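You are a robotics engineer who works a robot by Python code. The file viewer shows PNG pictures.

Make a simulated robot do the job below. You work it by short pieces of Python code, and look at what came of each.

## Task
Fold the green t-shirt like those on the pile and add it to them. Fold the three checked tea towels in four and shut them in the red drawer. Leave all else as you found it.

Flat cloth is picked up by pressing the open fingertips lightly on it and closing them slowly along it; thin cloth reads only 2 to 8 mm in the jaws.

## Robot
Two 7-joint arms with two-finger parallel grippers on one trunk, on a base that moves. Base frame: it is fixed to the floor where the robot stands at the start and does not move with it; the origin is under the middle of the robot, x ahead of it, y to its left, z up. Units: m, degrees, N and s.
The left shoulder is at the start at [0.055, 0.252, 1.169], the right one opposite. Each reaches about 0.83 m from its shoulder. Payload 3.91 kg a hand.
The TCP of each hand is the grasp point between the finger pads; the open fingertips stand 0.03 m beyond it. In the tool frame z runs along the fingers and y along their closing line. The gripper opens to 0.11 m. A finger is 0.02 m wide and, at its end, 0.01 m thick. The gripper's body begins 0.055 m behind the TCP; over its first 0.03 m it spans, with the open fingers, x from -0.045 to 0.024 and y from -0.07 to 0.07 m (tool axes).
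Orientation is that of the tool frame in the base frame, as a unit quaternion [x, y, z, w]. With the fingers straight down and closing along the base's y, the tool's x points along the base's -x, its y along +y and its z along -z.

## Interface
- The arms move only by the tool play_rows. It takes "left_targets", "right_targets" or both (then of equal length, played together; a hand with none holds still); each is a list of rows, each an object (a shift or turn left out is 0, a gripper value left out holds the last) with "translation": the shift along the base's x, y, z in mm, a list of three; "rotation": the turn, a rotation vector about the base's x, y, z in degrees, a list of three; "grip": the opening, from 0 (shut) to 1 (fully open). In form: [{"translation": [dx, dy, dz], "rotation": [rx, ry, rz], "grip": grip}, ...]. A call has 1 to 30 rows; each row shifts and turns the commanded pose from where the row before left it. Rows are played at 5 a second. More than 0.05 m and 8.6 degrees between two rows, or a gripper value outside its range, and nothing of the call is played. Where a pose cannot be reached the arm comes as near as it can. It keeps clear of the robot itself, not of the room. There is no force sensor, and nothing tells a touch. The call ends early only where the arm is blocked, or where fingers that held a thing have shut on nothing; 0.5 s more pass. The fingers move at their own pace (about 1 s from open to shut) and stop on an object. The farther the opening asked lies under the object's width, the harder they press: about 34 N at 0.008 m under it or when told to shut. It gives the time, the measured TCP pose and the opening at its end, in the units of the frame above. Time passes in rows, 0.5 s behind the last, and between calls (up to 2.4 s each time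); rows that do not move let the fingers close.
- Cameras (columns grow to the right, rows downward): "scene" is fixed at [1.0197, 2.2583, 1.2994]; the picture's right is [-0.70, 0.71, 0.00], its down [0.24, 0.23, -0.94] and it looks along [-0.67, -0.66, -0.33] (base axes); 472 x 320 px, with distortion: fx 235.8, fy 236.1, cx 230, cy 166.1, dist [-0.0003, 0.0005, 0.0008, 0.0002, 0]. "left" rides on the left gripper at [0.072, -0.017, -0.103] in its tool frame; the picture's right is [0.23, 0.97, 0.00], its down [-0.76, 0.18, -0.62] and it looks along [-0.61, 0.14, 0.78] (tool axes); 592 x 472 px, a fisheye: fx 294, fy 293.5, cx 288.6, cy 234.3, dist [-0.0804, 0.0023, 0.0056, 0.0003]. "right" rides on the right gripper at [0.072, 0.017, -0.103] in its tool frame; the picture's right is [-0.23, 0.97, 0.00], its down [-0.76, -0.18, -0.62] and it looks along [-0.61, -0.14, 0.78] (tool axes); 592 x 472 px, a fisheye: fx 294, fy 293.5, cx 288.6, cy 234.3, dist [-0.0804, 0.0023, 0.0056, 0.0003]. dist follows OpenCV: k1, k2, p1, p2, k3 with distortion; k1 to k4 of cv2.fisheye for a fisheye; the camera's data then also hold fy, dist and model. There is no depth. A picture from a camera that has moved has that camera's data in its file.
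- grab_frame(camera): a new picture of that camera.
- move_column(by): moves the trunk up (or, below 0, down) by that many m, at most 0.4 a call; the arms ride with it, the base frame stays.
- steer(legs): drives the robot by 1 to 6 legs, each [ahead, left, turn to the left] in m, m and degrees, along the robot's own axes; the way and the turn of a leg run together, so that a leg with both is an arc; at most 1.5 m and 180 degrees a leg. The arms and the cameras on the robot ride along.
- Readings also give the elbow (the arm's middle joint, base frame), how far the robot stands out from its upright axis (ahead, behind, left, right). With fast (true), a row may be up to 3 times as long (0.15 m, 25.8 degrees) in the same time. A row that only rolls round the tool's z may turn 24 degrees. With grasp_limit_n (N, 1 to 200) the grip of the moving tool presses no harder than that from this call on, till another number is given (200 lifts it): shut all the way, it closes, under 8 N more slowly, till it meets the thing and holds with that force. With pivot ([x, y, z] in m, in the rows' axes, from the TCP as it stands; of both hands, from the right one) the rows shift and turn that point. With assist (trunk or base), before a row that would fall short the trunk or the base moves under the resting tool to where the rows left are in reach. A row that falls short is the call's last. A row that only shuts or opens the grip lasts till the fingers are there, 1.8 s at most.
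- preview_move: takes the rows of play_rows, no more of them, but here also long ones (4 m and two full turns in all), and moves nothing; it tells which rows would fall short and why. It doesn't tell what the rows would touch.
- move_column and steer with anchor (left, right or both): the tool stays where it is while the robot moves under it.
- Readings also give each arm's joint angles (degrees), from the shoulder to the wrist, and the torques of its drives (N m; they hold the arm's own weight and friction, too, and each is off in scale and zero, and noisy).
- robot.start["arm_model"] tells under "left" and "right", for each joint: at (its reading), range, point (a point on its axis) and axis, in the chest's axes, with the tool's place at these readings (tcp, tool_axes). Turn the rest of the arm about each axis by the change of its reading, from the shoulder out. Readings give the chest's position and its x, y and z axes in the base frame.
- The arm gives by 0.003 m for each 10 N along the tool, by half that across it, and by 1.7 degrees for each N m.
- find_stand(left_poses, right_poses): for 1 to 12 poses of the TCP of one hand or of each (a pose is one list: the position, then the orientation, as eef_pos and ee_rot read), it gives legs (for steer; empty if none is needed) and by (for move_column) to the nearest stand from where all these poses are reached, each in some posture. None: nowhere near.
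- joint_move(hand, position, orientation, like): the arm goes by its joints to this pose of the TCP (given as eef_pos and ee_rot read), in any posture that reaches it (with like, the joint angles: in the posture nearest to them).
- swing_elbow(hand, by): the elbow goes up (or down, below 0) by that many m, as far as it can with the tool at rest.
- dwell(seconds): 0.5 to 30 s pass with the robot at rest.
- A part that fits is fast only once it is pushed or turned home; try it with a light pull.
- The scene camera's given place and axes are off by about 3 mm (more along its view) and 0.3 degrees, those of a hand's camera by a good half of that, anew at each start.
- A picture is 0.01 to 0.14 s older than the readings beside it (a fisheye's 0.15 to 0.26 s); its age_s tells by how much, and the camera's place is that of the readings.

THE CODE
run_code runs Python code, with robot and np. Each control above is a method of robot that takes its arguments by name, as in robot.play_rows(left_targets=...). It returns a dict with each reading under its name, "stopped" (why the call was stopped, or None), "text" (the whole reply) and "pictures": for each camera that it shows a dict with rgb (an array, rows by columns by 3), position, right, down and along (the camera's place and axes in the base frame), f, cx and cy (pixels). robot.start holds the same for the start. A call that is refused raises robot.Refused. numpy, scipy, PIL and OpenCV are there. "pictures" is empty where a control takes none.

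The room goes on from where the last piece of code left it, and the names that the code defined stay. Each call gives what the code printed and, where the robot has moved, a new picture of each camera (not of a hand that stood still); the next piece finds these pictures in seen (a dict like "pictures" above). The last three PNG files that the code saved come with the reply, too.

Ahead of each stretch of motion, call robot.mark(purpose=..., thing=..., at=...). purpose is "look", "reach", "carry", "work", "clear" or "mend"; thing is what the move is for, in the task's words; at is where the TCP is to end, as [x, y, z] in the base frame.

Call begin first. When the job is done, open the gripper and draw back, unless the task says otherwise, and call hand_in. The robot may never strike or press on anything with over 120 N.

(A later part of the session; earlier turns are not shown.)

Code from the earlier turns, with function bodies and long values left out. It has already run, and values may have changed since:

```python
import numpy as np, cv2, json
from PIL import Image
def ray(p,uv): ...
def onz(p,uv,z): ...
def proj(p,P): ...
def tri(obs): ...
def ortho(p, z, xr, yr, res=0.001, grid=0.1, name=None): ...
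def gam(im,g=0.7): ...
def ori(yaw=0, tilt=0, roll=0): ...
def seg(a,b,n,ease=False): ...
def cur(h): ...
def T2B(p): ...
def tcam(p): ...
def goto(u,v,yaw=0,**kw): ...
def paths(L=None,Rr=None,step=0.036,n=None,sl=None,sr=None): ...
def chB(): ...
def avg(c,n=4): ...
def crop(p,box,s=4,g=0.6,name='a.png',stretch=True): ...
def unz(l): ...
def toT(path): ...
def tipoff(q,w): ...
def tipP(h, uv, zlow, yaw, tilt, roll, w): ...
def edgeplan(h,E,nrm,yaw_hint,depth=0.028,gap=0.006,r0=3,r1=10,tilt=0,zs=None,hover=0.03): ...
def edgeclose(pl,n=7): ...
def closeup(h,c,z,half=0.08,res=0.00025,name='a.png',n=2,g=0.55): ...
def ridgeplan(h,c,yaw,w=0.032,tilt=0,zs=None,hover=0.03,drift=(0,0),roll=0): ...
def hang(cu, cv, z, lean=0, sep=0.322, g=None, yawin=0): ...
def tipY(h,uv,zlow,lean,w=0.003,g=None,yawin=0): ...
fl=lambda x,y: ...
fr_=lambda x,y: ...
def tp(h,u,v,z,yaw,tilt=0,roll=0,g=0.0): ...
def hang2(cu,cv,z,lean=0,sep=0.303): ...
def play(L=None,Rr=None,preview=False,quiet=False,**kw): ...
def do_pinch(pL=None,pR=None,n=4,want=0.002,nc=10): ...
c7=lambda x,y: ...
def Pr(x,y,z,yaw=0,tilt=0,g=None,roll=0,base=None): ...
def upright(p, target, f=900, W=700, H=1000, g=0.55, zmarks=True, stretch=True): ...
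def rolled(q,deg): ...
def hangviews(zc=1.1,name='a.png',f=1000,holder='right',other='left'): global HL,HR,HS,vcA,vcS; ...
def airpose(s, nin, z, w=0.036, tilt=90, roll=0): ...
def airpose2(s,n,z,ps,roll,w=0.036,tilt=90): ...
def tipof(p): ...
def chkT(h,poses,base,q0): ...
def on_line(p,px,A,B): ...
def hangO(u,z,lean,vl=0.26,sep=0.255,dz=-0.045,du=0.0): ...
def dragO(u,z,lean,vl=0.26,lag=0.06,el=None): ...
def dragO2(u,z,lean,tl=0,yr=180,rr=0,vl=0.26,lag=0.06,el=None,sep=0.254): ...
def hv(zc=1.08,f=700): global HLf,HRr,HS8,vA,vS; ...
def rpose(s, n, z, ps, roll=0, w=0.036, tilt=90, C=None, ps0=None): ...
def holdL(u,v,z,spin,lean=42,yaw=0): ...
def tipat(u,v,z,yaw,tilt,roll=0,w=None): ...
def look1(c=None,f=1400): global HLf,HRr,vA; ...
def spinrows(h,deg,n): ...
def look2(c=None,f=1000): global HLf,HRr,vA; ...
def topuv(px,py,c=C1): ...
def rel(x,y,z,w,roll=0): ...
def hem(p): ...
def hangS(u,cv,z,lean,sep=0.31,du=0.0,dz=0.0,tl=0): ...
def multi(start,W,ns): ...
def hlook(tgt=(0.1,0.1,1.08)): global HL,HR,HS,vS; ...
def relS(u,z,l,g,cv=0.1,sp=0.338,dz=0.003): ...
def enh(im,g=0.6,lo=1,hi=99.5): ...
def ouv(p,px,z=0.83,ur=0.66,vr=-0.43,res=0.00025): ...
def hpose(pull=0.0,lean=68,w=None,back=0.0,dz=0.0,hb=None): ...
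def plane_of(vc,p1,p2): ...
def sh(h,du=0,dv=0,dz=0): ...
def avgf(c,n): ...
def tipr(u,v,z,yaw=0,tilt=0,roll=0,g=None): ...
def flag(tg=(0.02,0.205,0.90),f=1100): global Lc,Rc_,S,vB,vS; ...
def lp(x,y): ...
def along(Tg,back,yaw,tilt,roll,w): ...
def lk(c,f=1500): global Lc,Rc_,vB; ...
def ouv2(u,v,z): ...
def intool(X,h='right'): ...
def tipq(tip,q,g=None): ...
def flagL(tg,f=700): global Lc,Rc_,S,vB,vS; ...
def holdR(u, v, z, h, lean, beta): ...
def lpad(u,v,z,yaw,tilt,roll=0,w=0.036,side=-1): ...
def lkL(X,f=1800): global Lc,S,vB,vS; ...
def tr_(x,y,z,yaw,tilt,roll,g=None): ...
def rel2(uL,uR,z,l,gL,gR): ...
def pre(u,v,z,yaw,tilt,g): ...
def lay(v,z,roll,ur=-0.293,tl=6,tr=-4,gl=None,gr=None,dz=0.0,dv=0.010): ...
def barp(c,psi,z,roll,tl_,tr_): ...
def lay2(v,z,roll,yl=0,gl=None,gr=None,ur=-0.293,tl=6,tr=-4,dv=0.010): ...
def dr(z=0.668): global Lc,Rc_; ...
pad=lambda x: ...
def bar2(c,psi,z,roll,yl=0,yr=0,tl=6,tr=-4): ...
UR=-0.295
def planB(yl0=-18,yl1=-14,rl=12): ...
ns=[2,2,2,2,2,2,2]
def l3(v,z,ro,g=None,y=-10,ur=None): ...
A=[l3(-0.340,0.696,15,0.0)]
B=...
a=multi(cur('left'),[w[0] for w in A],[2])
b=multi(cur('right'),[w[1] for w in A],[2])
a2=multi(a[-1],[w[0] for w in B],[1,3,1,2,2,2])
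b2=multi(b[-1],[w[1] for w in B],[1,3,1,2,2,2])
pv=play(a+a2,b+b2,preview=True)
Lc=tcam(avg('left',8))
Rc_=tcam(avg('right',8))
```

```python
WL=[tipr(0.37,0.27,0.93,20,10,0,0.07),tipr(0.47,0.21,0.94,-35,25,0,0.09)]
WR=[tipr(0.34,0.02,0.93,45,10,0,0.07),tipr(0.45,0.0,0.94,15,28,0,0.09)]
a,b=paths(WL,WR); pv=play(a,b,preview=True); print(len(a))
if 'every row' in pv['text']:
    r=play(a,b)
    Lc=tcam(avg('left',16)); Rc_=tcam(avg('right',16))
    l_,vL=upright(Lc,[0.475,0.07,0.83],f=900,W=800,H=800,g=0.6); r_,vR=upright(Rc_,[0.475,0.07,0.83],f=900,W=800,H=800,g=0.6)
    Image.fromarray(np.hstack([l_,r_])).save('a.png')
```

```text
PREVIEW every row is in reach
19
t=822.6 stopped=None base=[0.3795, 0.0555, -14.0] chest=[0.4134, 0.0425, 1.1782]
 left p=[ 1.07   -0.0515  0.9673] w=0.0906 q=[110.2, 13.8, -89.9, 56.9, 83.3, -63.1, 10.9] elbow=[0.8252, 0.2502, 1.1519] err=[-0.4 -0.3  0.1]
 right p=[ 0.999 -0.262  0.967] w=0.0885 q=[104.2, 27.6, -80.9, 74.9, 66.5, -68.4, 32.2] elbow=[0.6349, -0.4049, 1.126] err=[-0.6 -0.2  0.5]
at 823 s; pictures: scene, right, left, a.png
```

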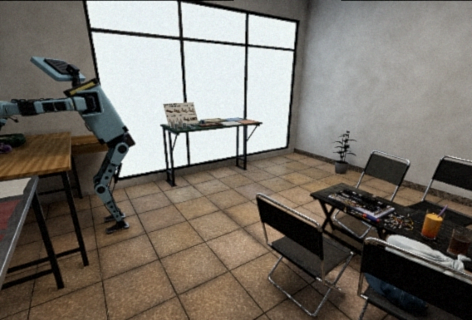

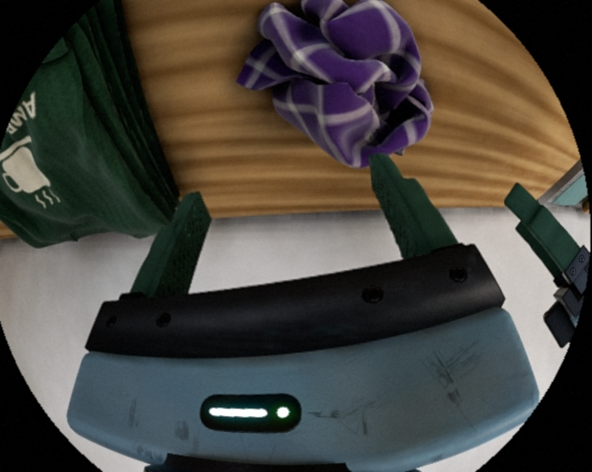

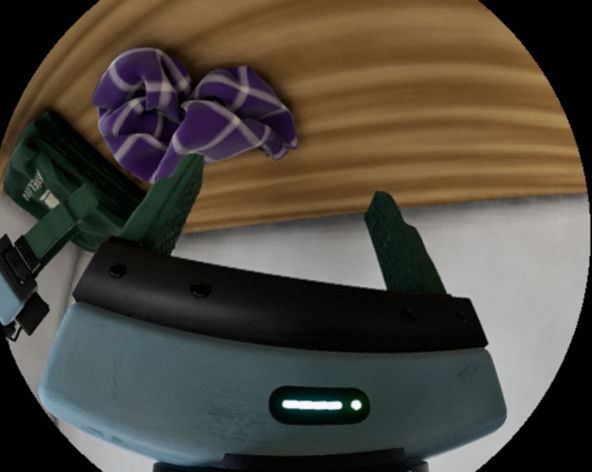

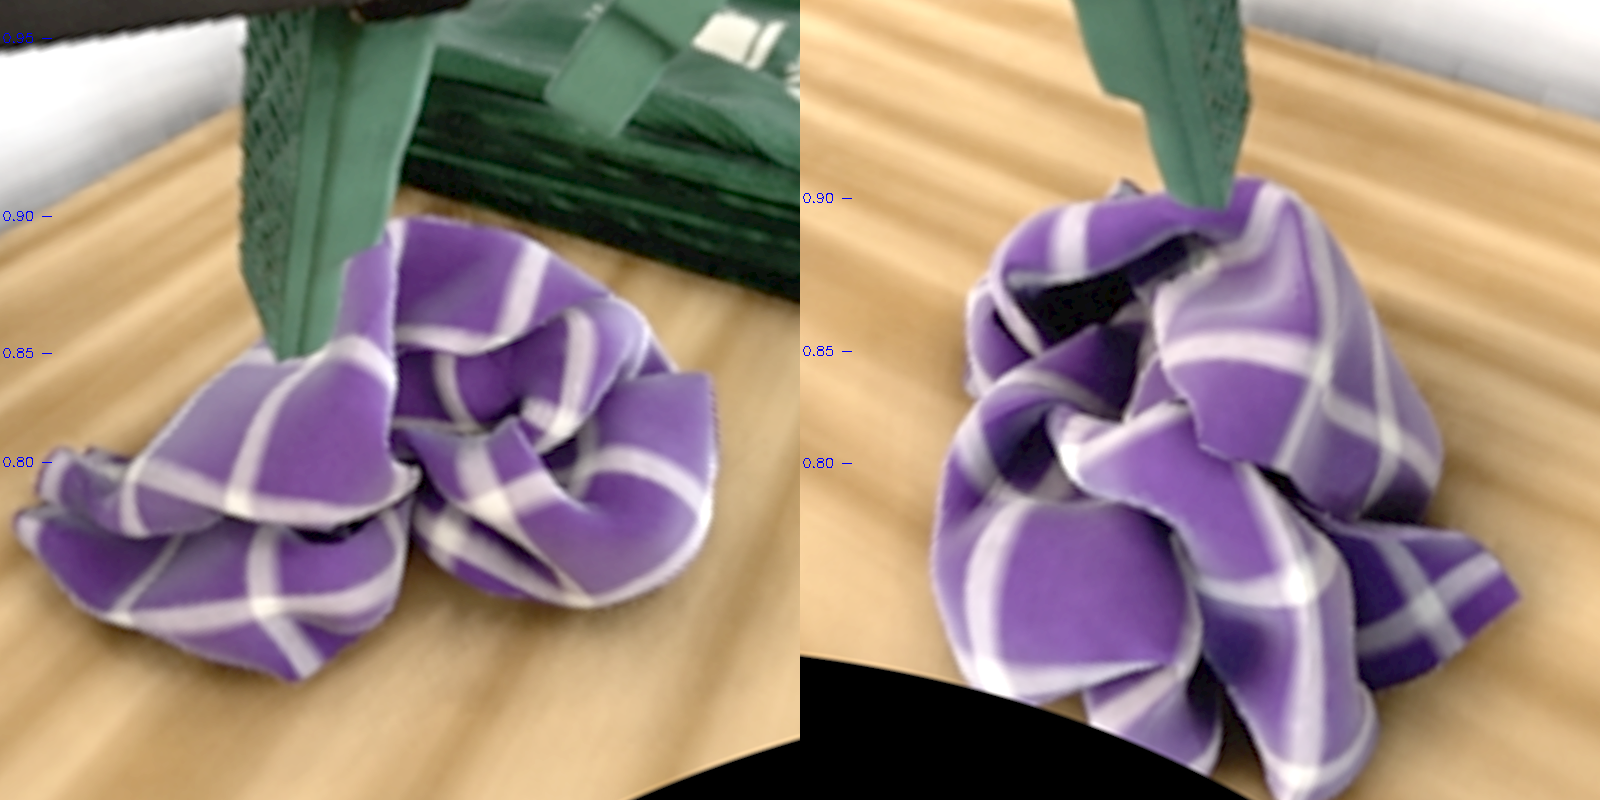

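```python
Rc_=tcam(avg('right',24)); PH_R=dict(Rc_); PH_L=dict(Lc)
Image.fromarray(gam(enh(ortho(Rc_,0.803,(0.36,0.62),(-0.14,0.14),0.0003,0.02),0.8),0.8)).save('a.png'); print(Rc_['position'])
```

```text
[ 0.323  -0.017   1.0244]
at 823 s; pictures: a.png
```

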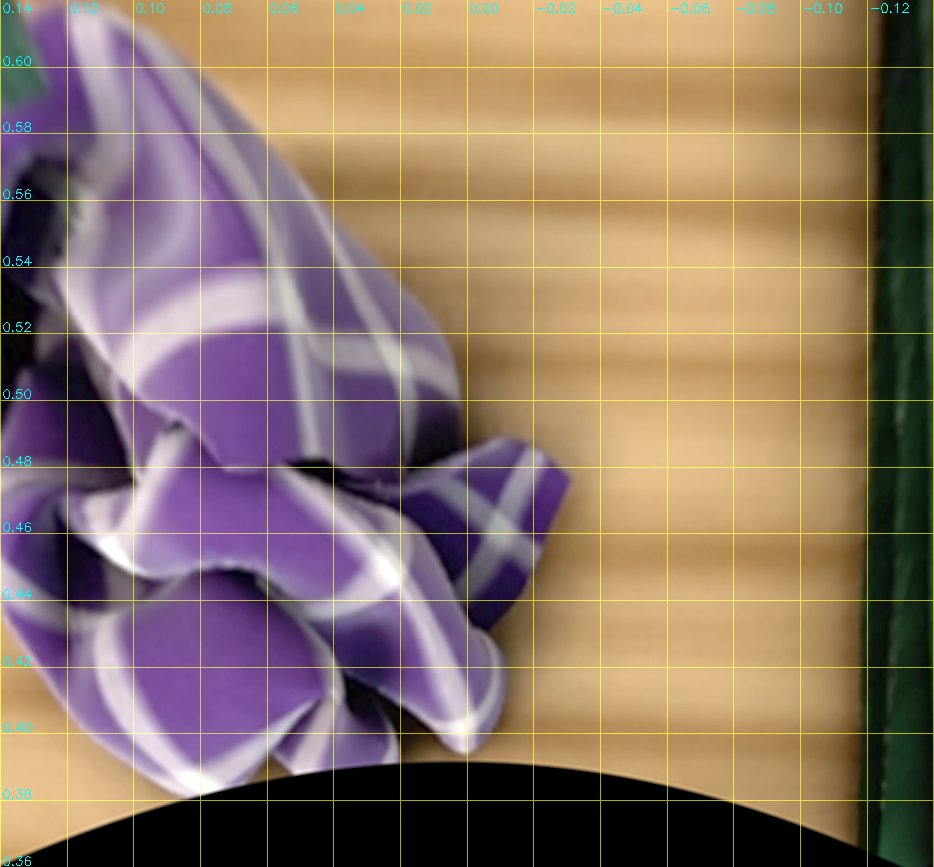

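```python
robot.mark(purpose='reach',thing='purple checked tea towel, its free corner',at=list(T2B(np.array([0.452,-0.02,0.835]))))
WR=[tipr(0.452,-0.02,0.905,55,18,8,0.07),tipr(0.452,-0.028,0.868,90,8,10,0.05)]
a,b=paths(None,WR); pv=play(None,b+seg(b[-1],tipr(0.452,-0.018,0.805,90,8,10,0.05),3),preview=True); print(len(b))
print(ori(90,8,10).apply([0,0,1]))
if 'every row' in pv['text']:
    r=play(None,b)
    Rc_=tcam(avg('right',16))
    l_,vL=upright(PH_R,[0.455,-0.01,0.82],f=2400,W=800,H=800,g=0.6); r_,vR=upright(Rc_,[0.455,-0.01,0.82],f=1700,W=800,H=800,g=0.6)
    Image.fromarray(np.hstack([l_,r_])).save('a.png')
```

```text
PREVIEW right hand would fall short: row 9, 10, 11, 12, 13, 14, 15, 16 (row 9: the arm is stretched; short by 0.007 m and 7.0 degrees; the last pose is in reach with the trunk moved by -0.2 m; with assist the robot looks for a place from which the rows are in reach)
13
[-0.172   0.1392 -0.9752]
at 823 s; pictures: scene
```

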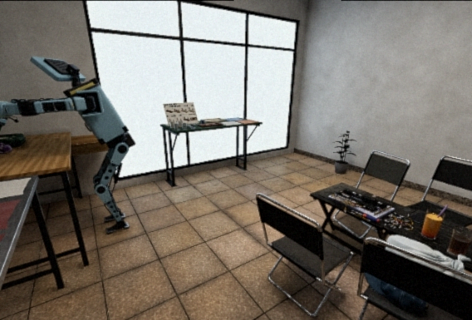

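```python
for ro in (-10,-14,-18,-22):
    WR=[tipr(0.452,-0.02,0.905,55,18,-14,0.07),tipr(0.452,-0.028,0.868,90,8,ro,0.05)]
    a,b=paths(None,WR); pv=play(None,b+seg(b[-1],tipr(0.458,-0.018,0.805,90,8,ro,0.05),3),preview=True); print(ro,len(b))
    if 'every row' in pv['text']: break
if 'every row' in pv['text']:
    r=play(None,b)
    Rc_=tcam(avg('right',16))
    l_,vL=upright(PH_R,[0.455,-0.01,0.82],f=2400,W=800,H=800,g=0.6); r_,vR=upright(Rc_,[0.455,-0.01,0.82],f=1700,W=800,H=800,g=0.6)
    Image.fromarray(np.hstack([l_,r_])).save('a.png')
```

```text
PREVIEW every row is in reach
-10 13
t=826.0 stopped=None base=[0.3795, 0.0555, -14.0] chest=[0.4134, 0.0426, 1.1791]
 left p=[ 1.0701 -0.0513  0.9672] w=0.0906 q=[110.1, 13.8, -90.0, 56.9, 83.3, -63.0, 10.9] elbow=[0.8252, 0.2502, 1.153] err=[-0.3 -0.1  0. ]
 right p=[ 1.0031 -0.2926  0.8971] w=0.0495 q=[102.5, 18.1, -83.7, 46.3, 83.8, -72.7, -64.9] elbow=[0.6621, -0.3571, 1.1141] err=[-0.5 -0.7 -0.2]
at 826 s; pictures: scene, right, a.png
```

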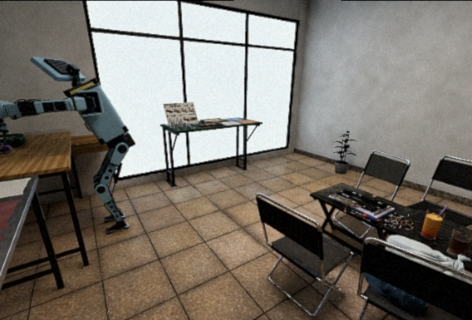

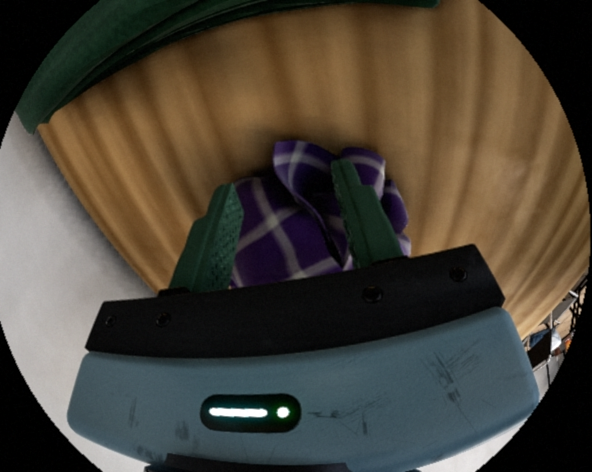

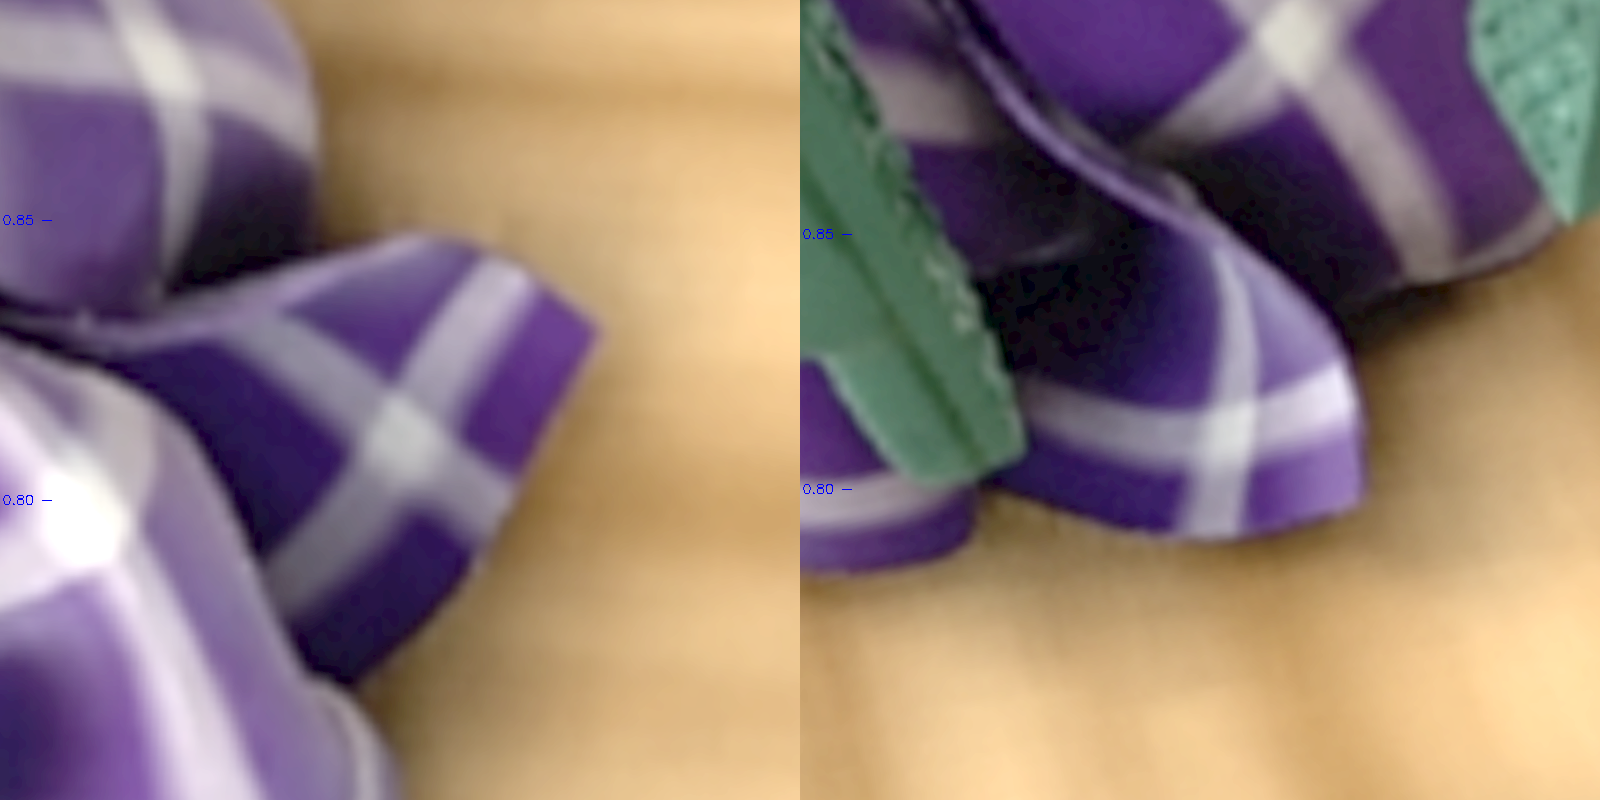

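```python
prs={'corner':((603,328),(1365,503)),'cross':((403,438),(1230,430)),'hemstripe@side':((508,265),(1345,390)),'sidestripe@hem':((497,520),(1212,537)),'sidestripe in':((250,325),(1228,255))}
for k,(p1,p2) in prs.items():
    X,e=tri([(vL,p1),(vR,(p2[0]-800,p2[1]))]); print(k,X.round(4),np.round(e,4))
print(onz(vL,[(340,690),(400,780),(320,200)],0.803), onz(vR,[(1000-800,485),(960-800,555),(1450-800,285)],0.803))
print(Rc_['position'])
```

```text
corner [ 0.467  -0.0301  0.8187] [0.0011 0.0011]
cross [ 0.4584 -0.0096  0.8095] [0.0013 0.0013]
hemstripe@side [ 0.4684 -0.0199  0.8271] [0.001 0.001]
sidestripe@hem [ 0.4522 -0.02    0.8036] [0.0012 0.0012]
sidestripe in [0.4639 0.0066 0.8222] [0.0018 0.0018]
[[ 0.4305 -0.0052  0.803 ]
 [ 0.4209 -0.0118  0.803 ]
 [ 0.4931  0.0013  0.803 ]] [[ 0.4309 -0.0022  0.803 ]
 [ 0.4233 -0.0103  0.803 ]
 [ 0.4983  0.0074  0.803 ]]
[ 0.4141 -0.1194  0.9849]
at 826 s; pictures: none, as the robot has not moved
```

```python
G=tipr(0.4615,-0.0145,0.809,90,16,-9,0.038)
rows=multi(cur('right'),[tipr(0.458,-0.026,0.84,90,14,-9,0.040),G],[2,3])
pv=play(None,rows,preview=True)
if 'every row' in pv['text']:
    r=play(None,rows)
    Rc_=tcam(avg('right',8)); im0=crop(Rc_,(180,100,420,300),s=3,g=0.55,name=None)
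    Image.fromarray(im0).save('a.png')
```

```text
PREVIEW every row is in reach
t=827.4 stopped=None base=[0.3795, 0.0555, -14.0] chest=[0.4134, 0.0427, 1.1791]
 left p=[ 1.0702 -0.0512  0.9672] w=0.0906 q=[110.1, 13.8, -90.0, 56.9, 83.3, -63.0, 11.0] elbow=[0.8252, 0.2502, 1.153] err=[-0.2  0.   0. ]
 right p=[ 1.0152 -0.2852  0.8377] w=0.0393 q=[96.8, 9.3, -77.6, 25.2, 88.8, -67.4, -81.6] elbow=[0.6752, -0.309, 1.083] err=[-0.3 -0.3  0.2]
at 827 s; pictures: scene, right, a.png
```

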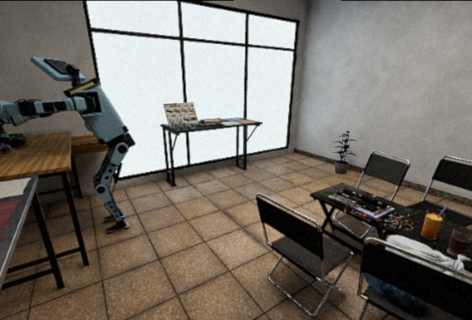

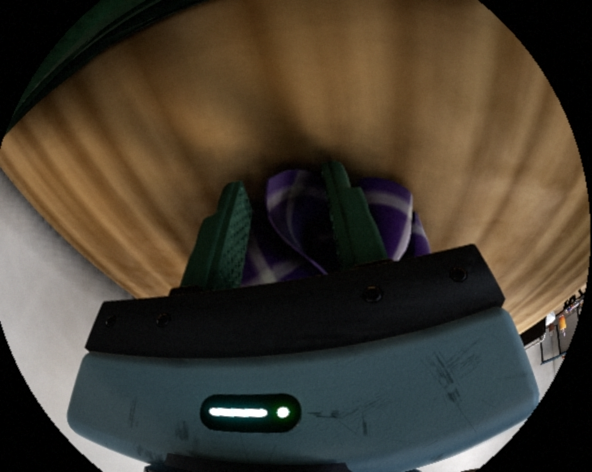

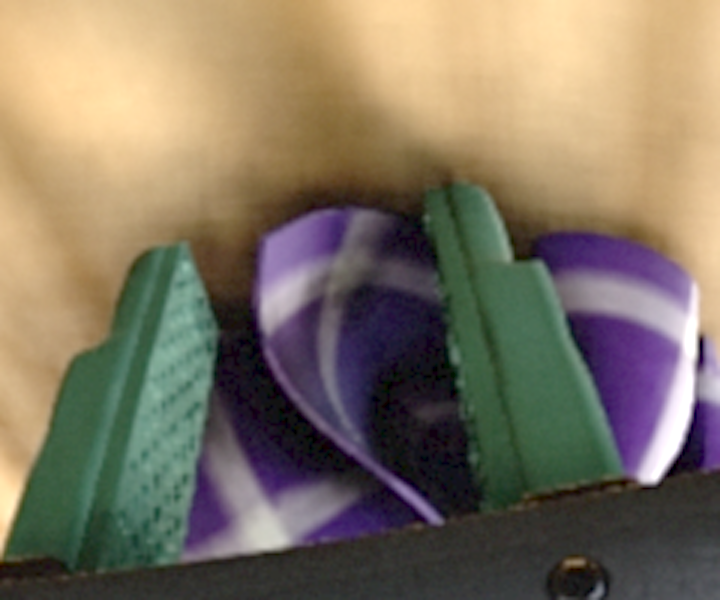

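```python
Gc=tipr(0.4615,-0.0145,0.8075,90,16,-9,0.0)
r=play(None,seg(cur('right'),Gc,6)+[Gc])
Rc_=tcam(avg('right',8)); im0=crop(Rc_,(180,100,420,300),s=3,g=0.55,name=None)
if r['right_width']>0.0012:
    robot.mark(purpose='work',thing='purple checked tea towel: lift by its corner to shake it out',at=list(T2B(np.array([0.25,0.05,1.35]))))
    WR=[tipr(0.455,-0.02,0.85,90,14,-12),tipr(0.43,-0.005,0.93,90,8,-18),tipr(0.40,0.01,1.0,90,4,-22)]
    WL=[tipr(0.40,0.28,0.96,-25,30,0,0.07),tipr(0.30,0.33,0.98,-20,40,0,0.05)]
    a,b=paths(WL,WR,step=0.028); pv=play(a,b,preview=True)
    if 'every row' in pv['text']: r=play(a,b)
    Rc_=tcam(avg('right',8)); Image.fromarray(np.hstack([im0,crop(Rc_,(180,100,420,300),s=3,g=0.55,name=None)])).save('a.png')
```

```text
t=829.7 stopped=None base=[0.3795, 0.0555, -14.0] chest=[0.4134, 0.0425, 1.1791]
 left p=[ 1.0701 -0.0513  0.9672] w=0.0906 q=[110.1, 13.8, -90.0, 56.9, 83.3, -63.0, 10.9] elbow=[0.8252, 0.2502, 1.153] err=[-0.3 -0.1  0. ]
 right p=[ 1.0152 -0.2855  0.8362] w=0.0018 q=[96.7, 9.2, -77.5, 24.9, 88.8, -67.3, -81.7] elbow=[0.675, -0.3079, 1.082] err=[-0.3 -0.6  0.2]
PREVIEW every row is in reach
t=831.9 stopped=None base=[0.3795, 0.0555, -14.0] chest=[0.4139, 0.0423, 1.1784]
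 left p=[0.9229 0.1037 1.0033] w=0.0498 q=[113.6, 54.0, -94.3, 125.5, 53.2, -64.6, 62.2] elbow=[0.7682, 0.4729, 1.169] err=[-0.1 -0.3  0.3]
 right p=[ 0.9552 -0.241   1.0282] w=0.0018 q=[113.8, 29.6, -84.8, 84.1, 75.1, -78.8, -36.8] elbow=[0.631, -0.4149, 1.1759] err=[-0.5 -0.9  0.5]
at 832 s; pictures: scene, right, left, a.png
```

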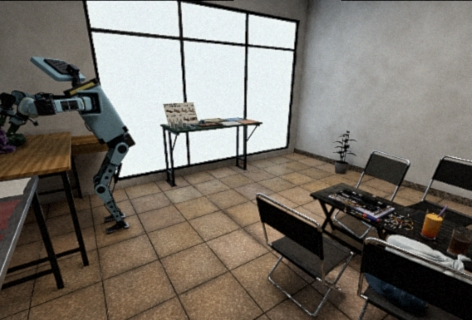

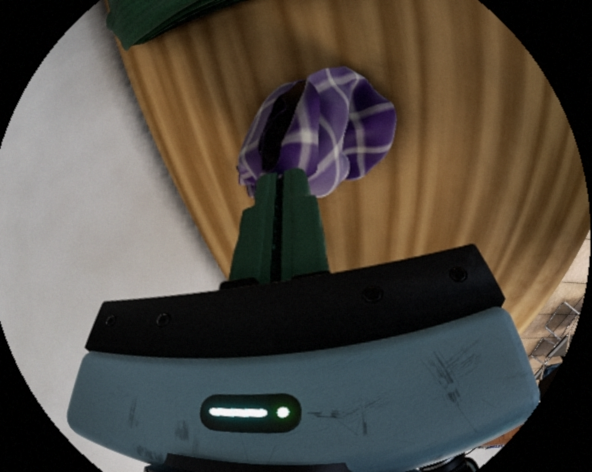

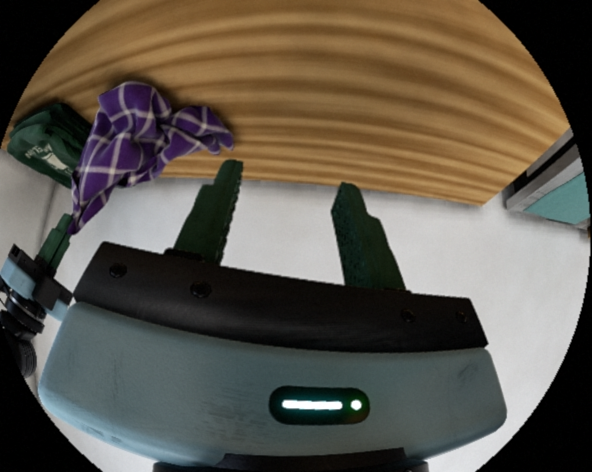

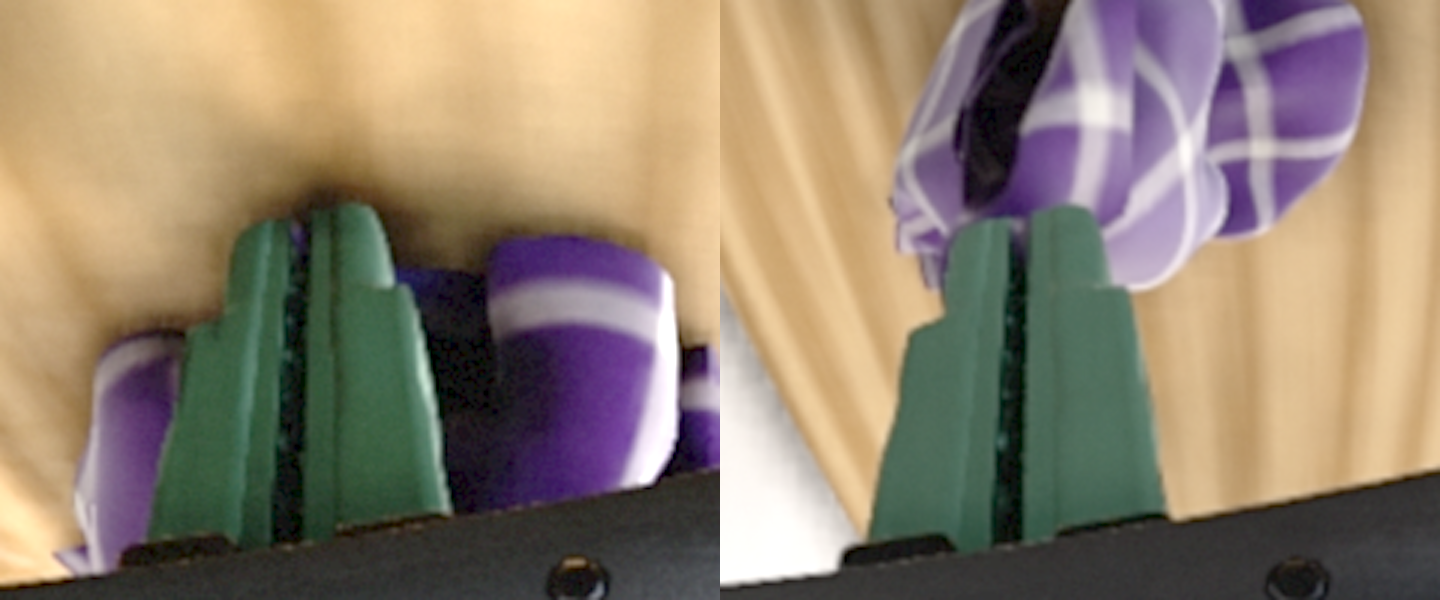

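```python
WR=[tipr(0.37,0.04,1.12,90,2,-26),tipr(0.335,0.09,1.28,90,0,-30),tipr(0.31,0.125,1.415,90,0,-32)]
WL=[tipr(0.25,0.33,0.99,-25,52,0,0.045),tipr(0.22,0.30,1.0,-35,62,0,0.04)]
a,b=paths(WL,WR,step=0.03); pv=play(a,b,preview=True); print(len(a))
if 'every row' in pv['text']:
    r=play(a,b)
    flagL((0.32,0.125,1.05),f=450)
```

```text
PREVIEW left hand would fall short: row 11, 12, 14 (row 11: joint 4 at its end (1 is at the shoulder); short by 0.004 m and 1.0 degrees; the last pose is in reach with the trunk moved by 0.05 m; with assist the robot looks for a place from which the rows are in reach)
15
at 833 s; pictures: scene
```

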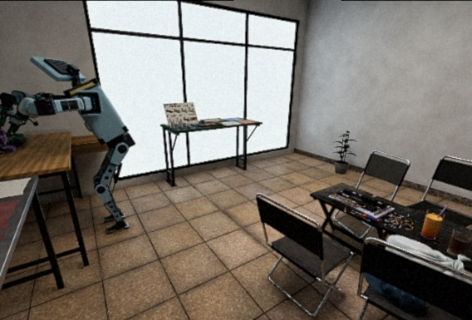

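```python
WL=[tipr(0.27,0.33,0.965,-28,50,0,0.045),tipr(0.245,0.30,0.955,-38,58,0,0.04)]
a,b=paths(WL,WR,step=0.03); pv=play(a,b,preview=True); print(len(a))
if 'every row' in pv['text']:
    r=play(a,b)
    flagL((0.32,0.125,1.05),f=450)
```

```text
PREVIEW every row is in reach
15
t=836.3 stopped=None base=[0.3795, 0.0555, -14.0] chest=[0.4136, 0.0428, 1.1784]
 left p=[0.8621 0.0963 0.9707] w=0.0408 q=[98.4, 64.8, -95.5, 137.0, 21.2, -42.1, 63.9] elbow=[0.7209, 0.5221, 1.1241] err=[-0.8  0.3 -0.2]
 right p=[ 0.8877 -0.1048  1.4405] w=0.0018 q=[155.7, -0.5, -73.5, 45.2, 86.4, -108.3, -44.6] elbow=[0.61, -0.2338, 1.401] err=[-1.1  0.4  0.1]
at 837 s; pictures: scene, right, left, a.png, b.png
```

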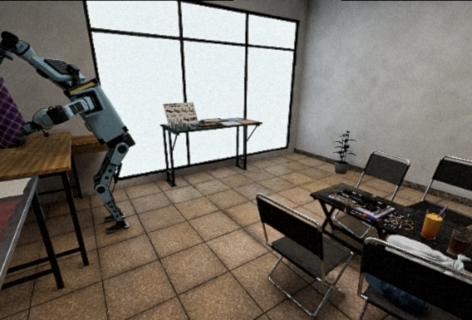

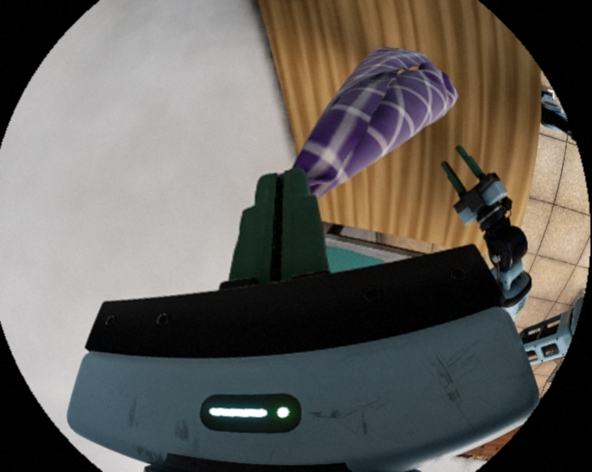

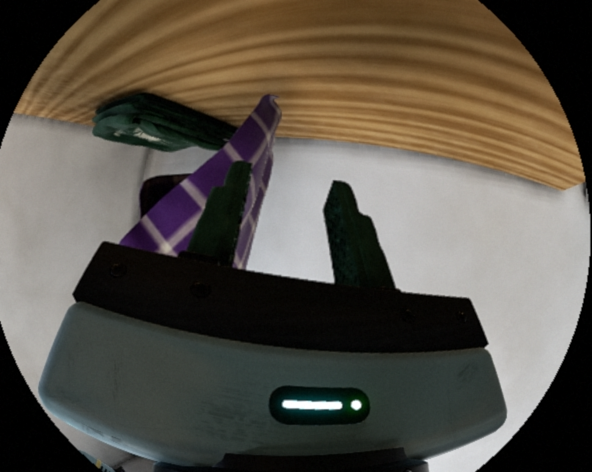

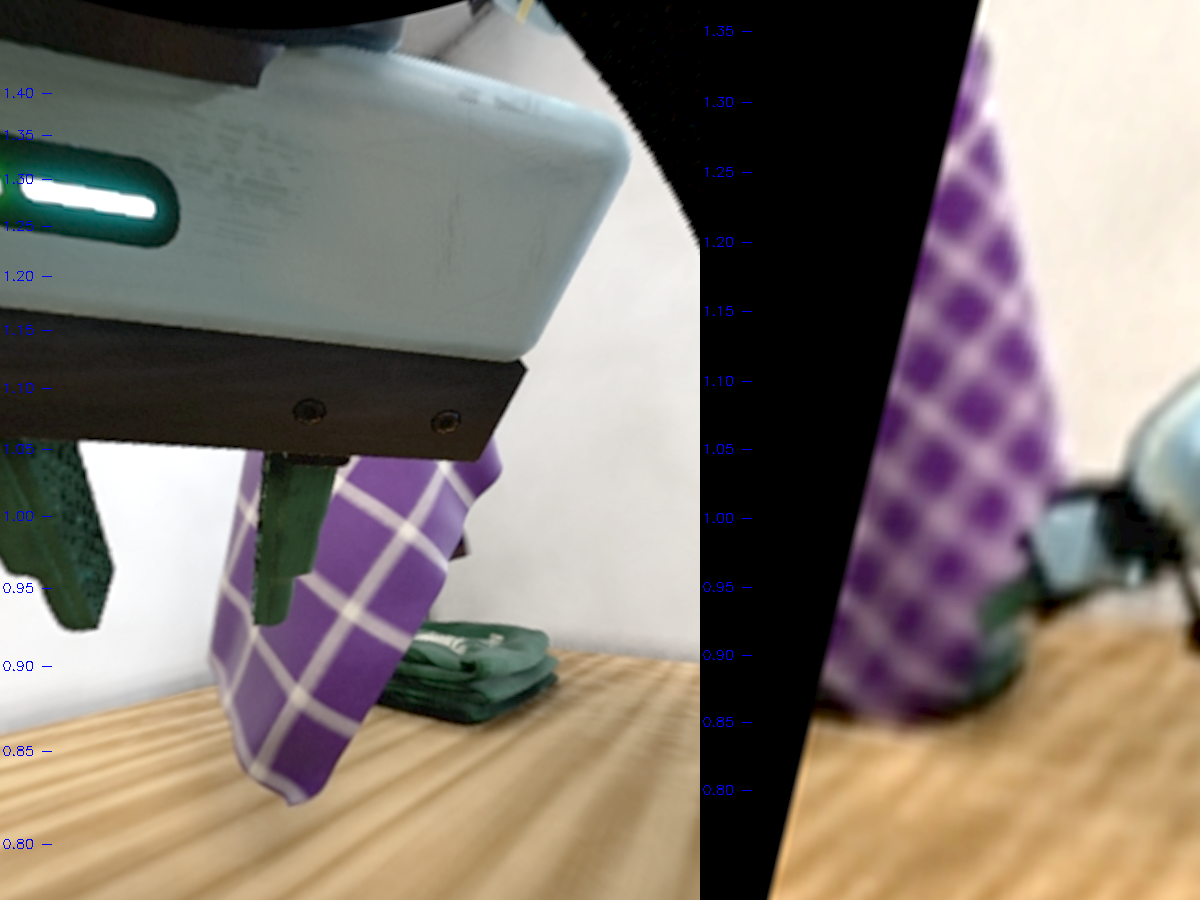

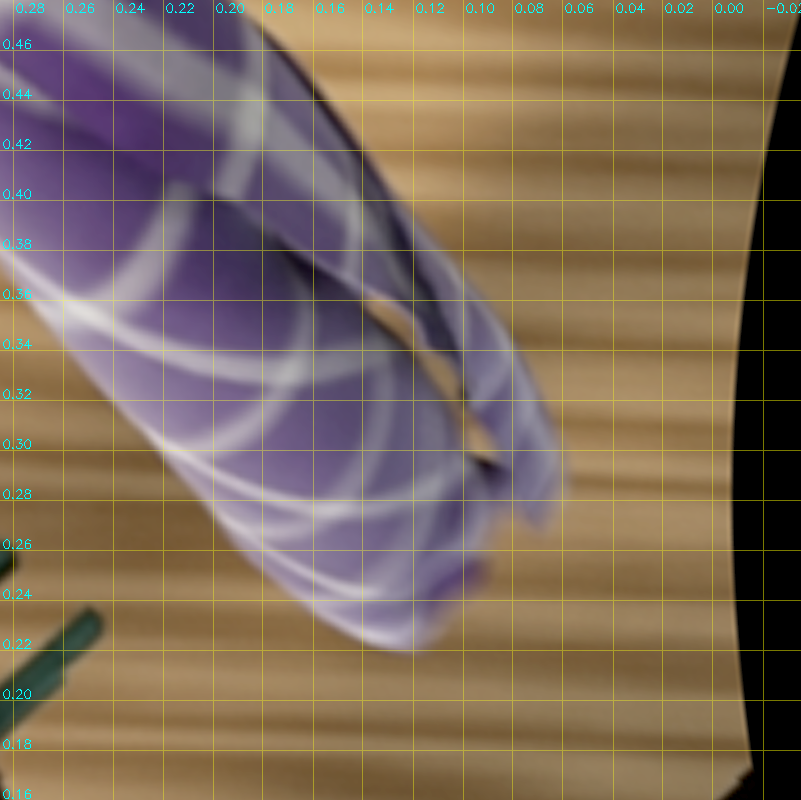

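```python
Rc_=tcam(avg('right',3)); Lc=tcam(avg('left',3)); S=tcam(avg('scene',12))
r_,vR=upright(Rc_,[0.31,0.125,1.08],f=1500,W=700,H=900,g=0.6,zmarks=False)
l_,vB=upright(Lc,[0.33,0.10,0.95],f=800,W=700,H=900,g=0.6)
Image.fromarray(np.hstack([r_,l_])).save('a.png'); print(Rc_['position'],Lc['position'])
s_,vS=upright(S,[0.31,0.125,1.1],f=3300,W=500,H=900,g=0.7); Image.fromarray(s_).save('b.png')
```

```text
[0.2236 0.0526 1.519 ] [0.1138 0.3799 0.9643]
at 840 s; pictures: a.png, b.png
```

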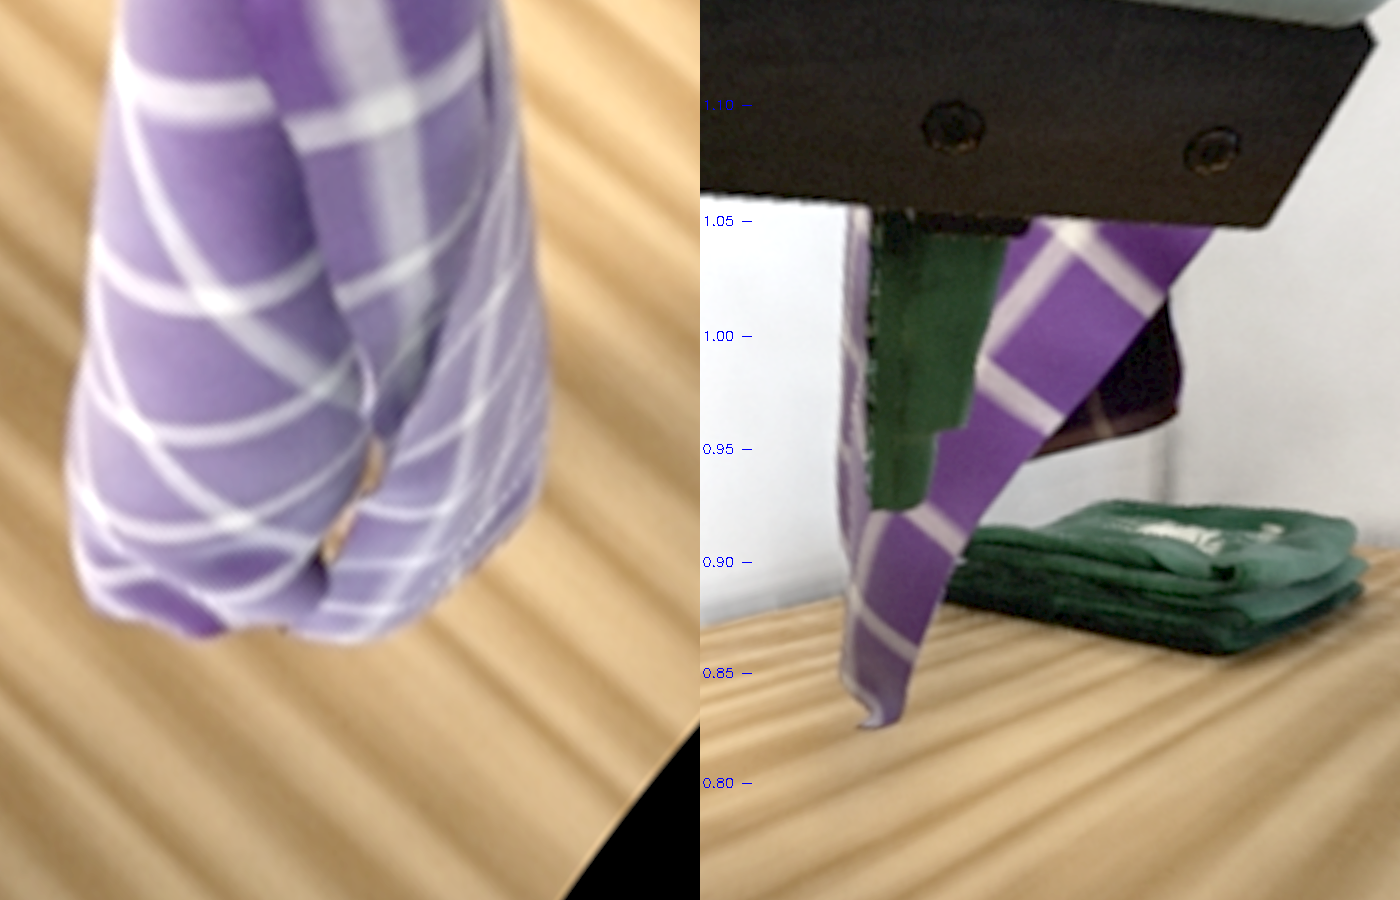

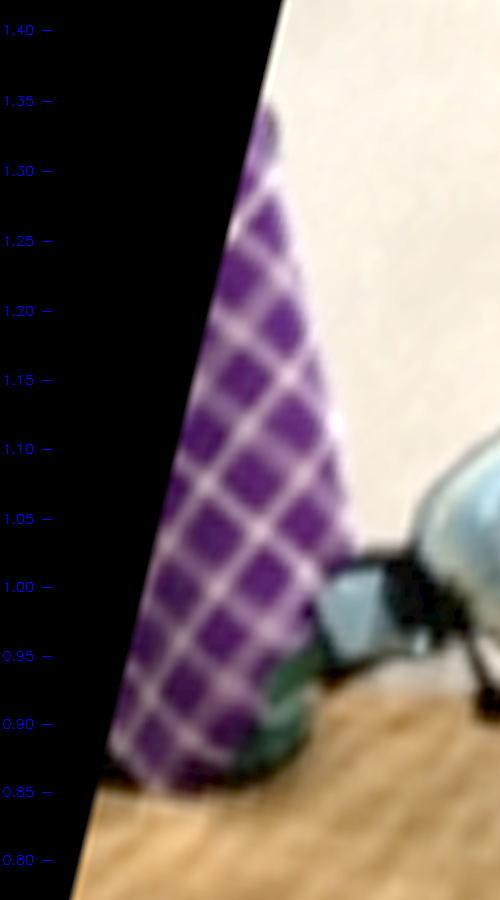

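```python
Rc_=tcam(avg('right',12)); Lc=tcam(avg('left',12))
top=crop(Rc_,(250,30,480,230),s=4,g=0.6,name=None)
r_,vR=upright(Rc_,[0.30,0.10,1.0],f=2600,W=700,H=800,g=0.6,zmarks=False)
l_,vB=upright(Lc,[0.32,0.07,0.97],f=1500,W=700,H=800,g=0.5)
Image.fromarray(top).save('b.png')
Image.fromarray(np.hstack([r_,l_])).save('a.png')
```

```text
at 842 s; pictures: b.png, a.png
```

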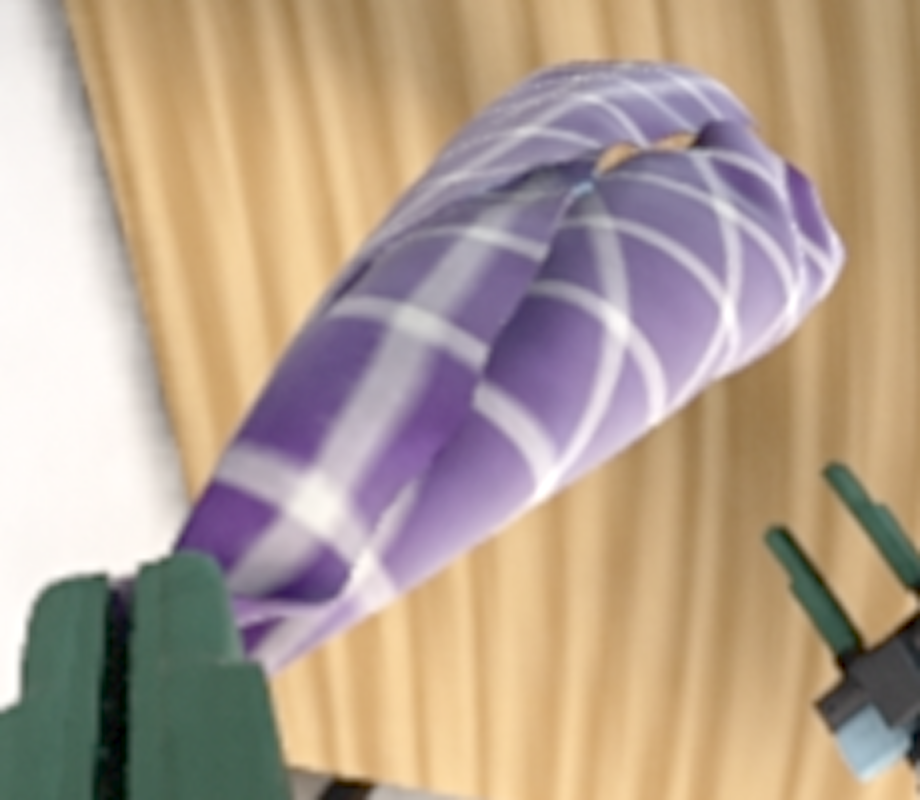

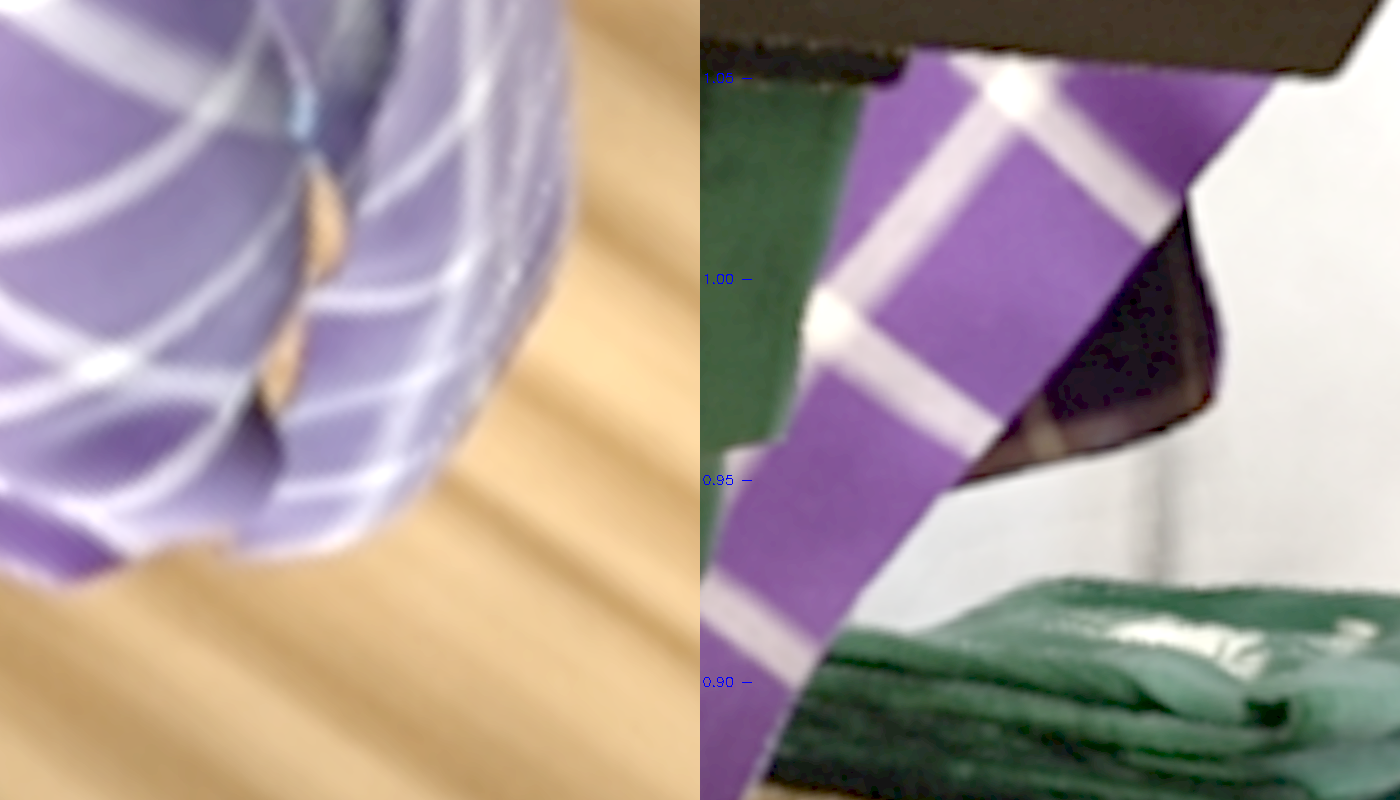

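```python
Lc=tcam(avg('left',40)); Rc_=tcam(avg('right',20))
l_,vB=upright(Lc,[0.32,0.045,0.975],f=3000,W=700,H=700,g=1.0,stretch=False,zmarks=False)
l2=gam(np.clip(l_.astype(float)/45*255,0,255),0.7)
r_,vR=upright(Rc_,[0.28,0.07,0.96],f=5000,W=700,H=700,g=0.8,zmarks=False)
Image.fromarray(np.hstack([r_,l2])).save('a.png')
```

```text
at 842 s; pictures: a.png
```

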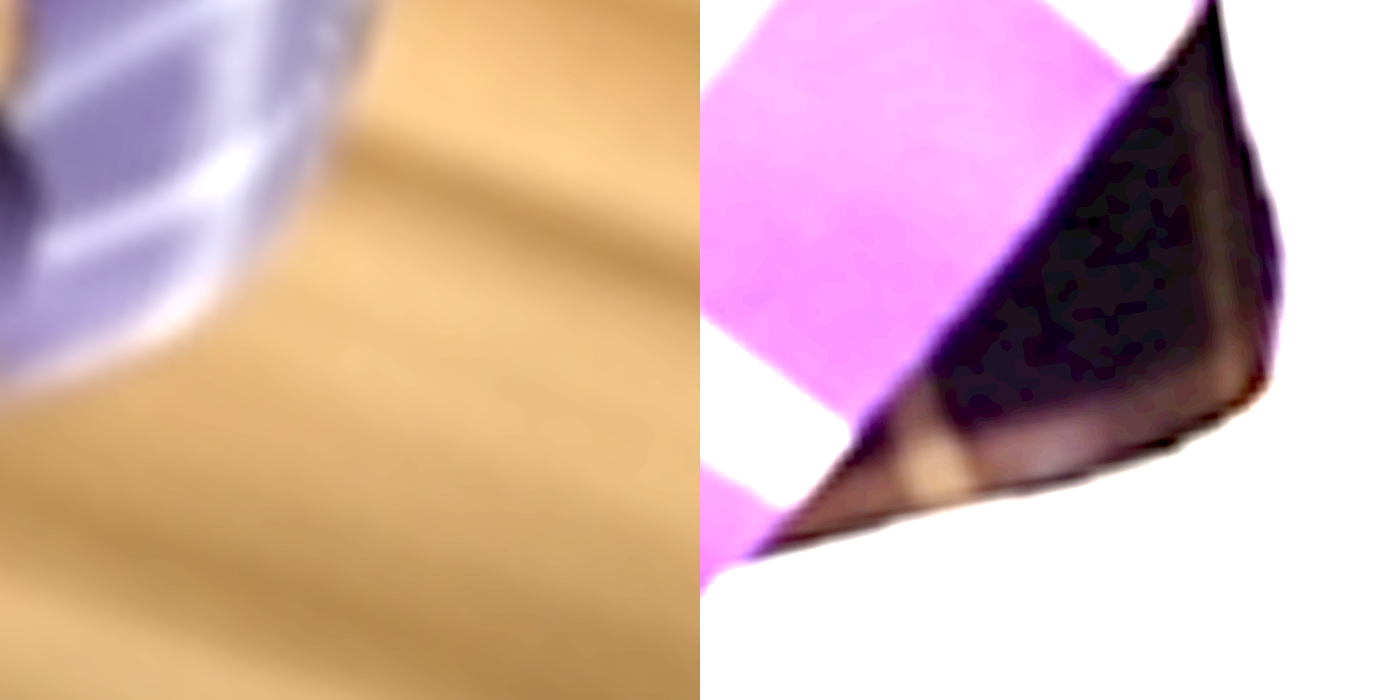

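```python
r_,vR=upright(Rc_,[0.29,0.10,0.98],f=3000,W=700,H=700,g=0.8,zmarks=False)
im=r_.copy()
# epipolar lines of the corner and the stripes seen by the left camera
for px,col in (((1268-700,392),(255,0,0)),((1228-700,400),(0,255,0)),((945-700,495),(0,0,255))):
    d=ray(vB,px)[0]; o=np.array(vB['position'])
    for t in np.arange(0.30,0.44,0.01):
        X=o+d*t; q=proj(vR,X)[0]; cv2.circle(im,(int(q[0]),int(q[1])),2,col,-1)
        if col==(255,0,0): cv2.putText(im,'%.2f'%t,(int(q[0])+4,int(q[1])+10),0,0.35,col,1); print(round(t,2),X.round(3))
Image.fromarray(im).resize((1050,1050)).save('a.png')
```

```text
0.3 [0.252 0.114 0.968]
0.31 [0.257 0.105 0.968]
0.32 [0.261 0.096 0.969]
0.33 [0.266 0.087 0.969]
0.34 [0.271 0.078 0.969]
0.35 [0.275 0.069 0.969]
0.36 [0.28  0.06  0.969]
0.37 [0.284 0.052 0.969]
0.38 [0.289 0.043 0.969]
0.39 [0.294 0.034 0.969]
0.4 [0.298 0.025 0.97 ]
0.41 [0.303 0.016 0.97 ]
0.42 [0.307 0.007 0.97 ]
0.43 [ 0.312 -0.002  0.97 ]
0.44 [ 0.317 -0.01   0.97 ]
at 842 s; pictures: a.png
```

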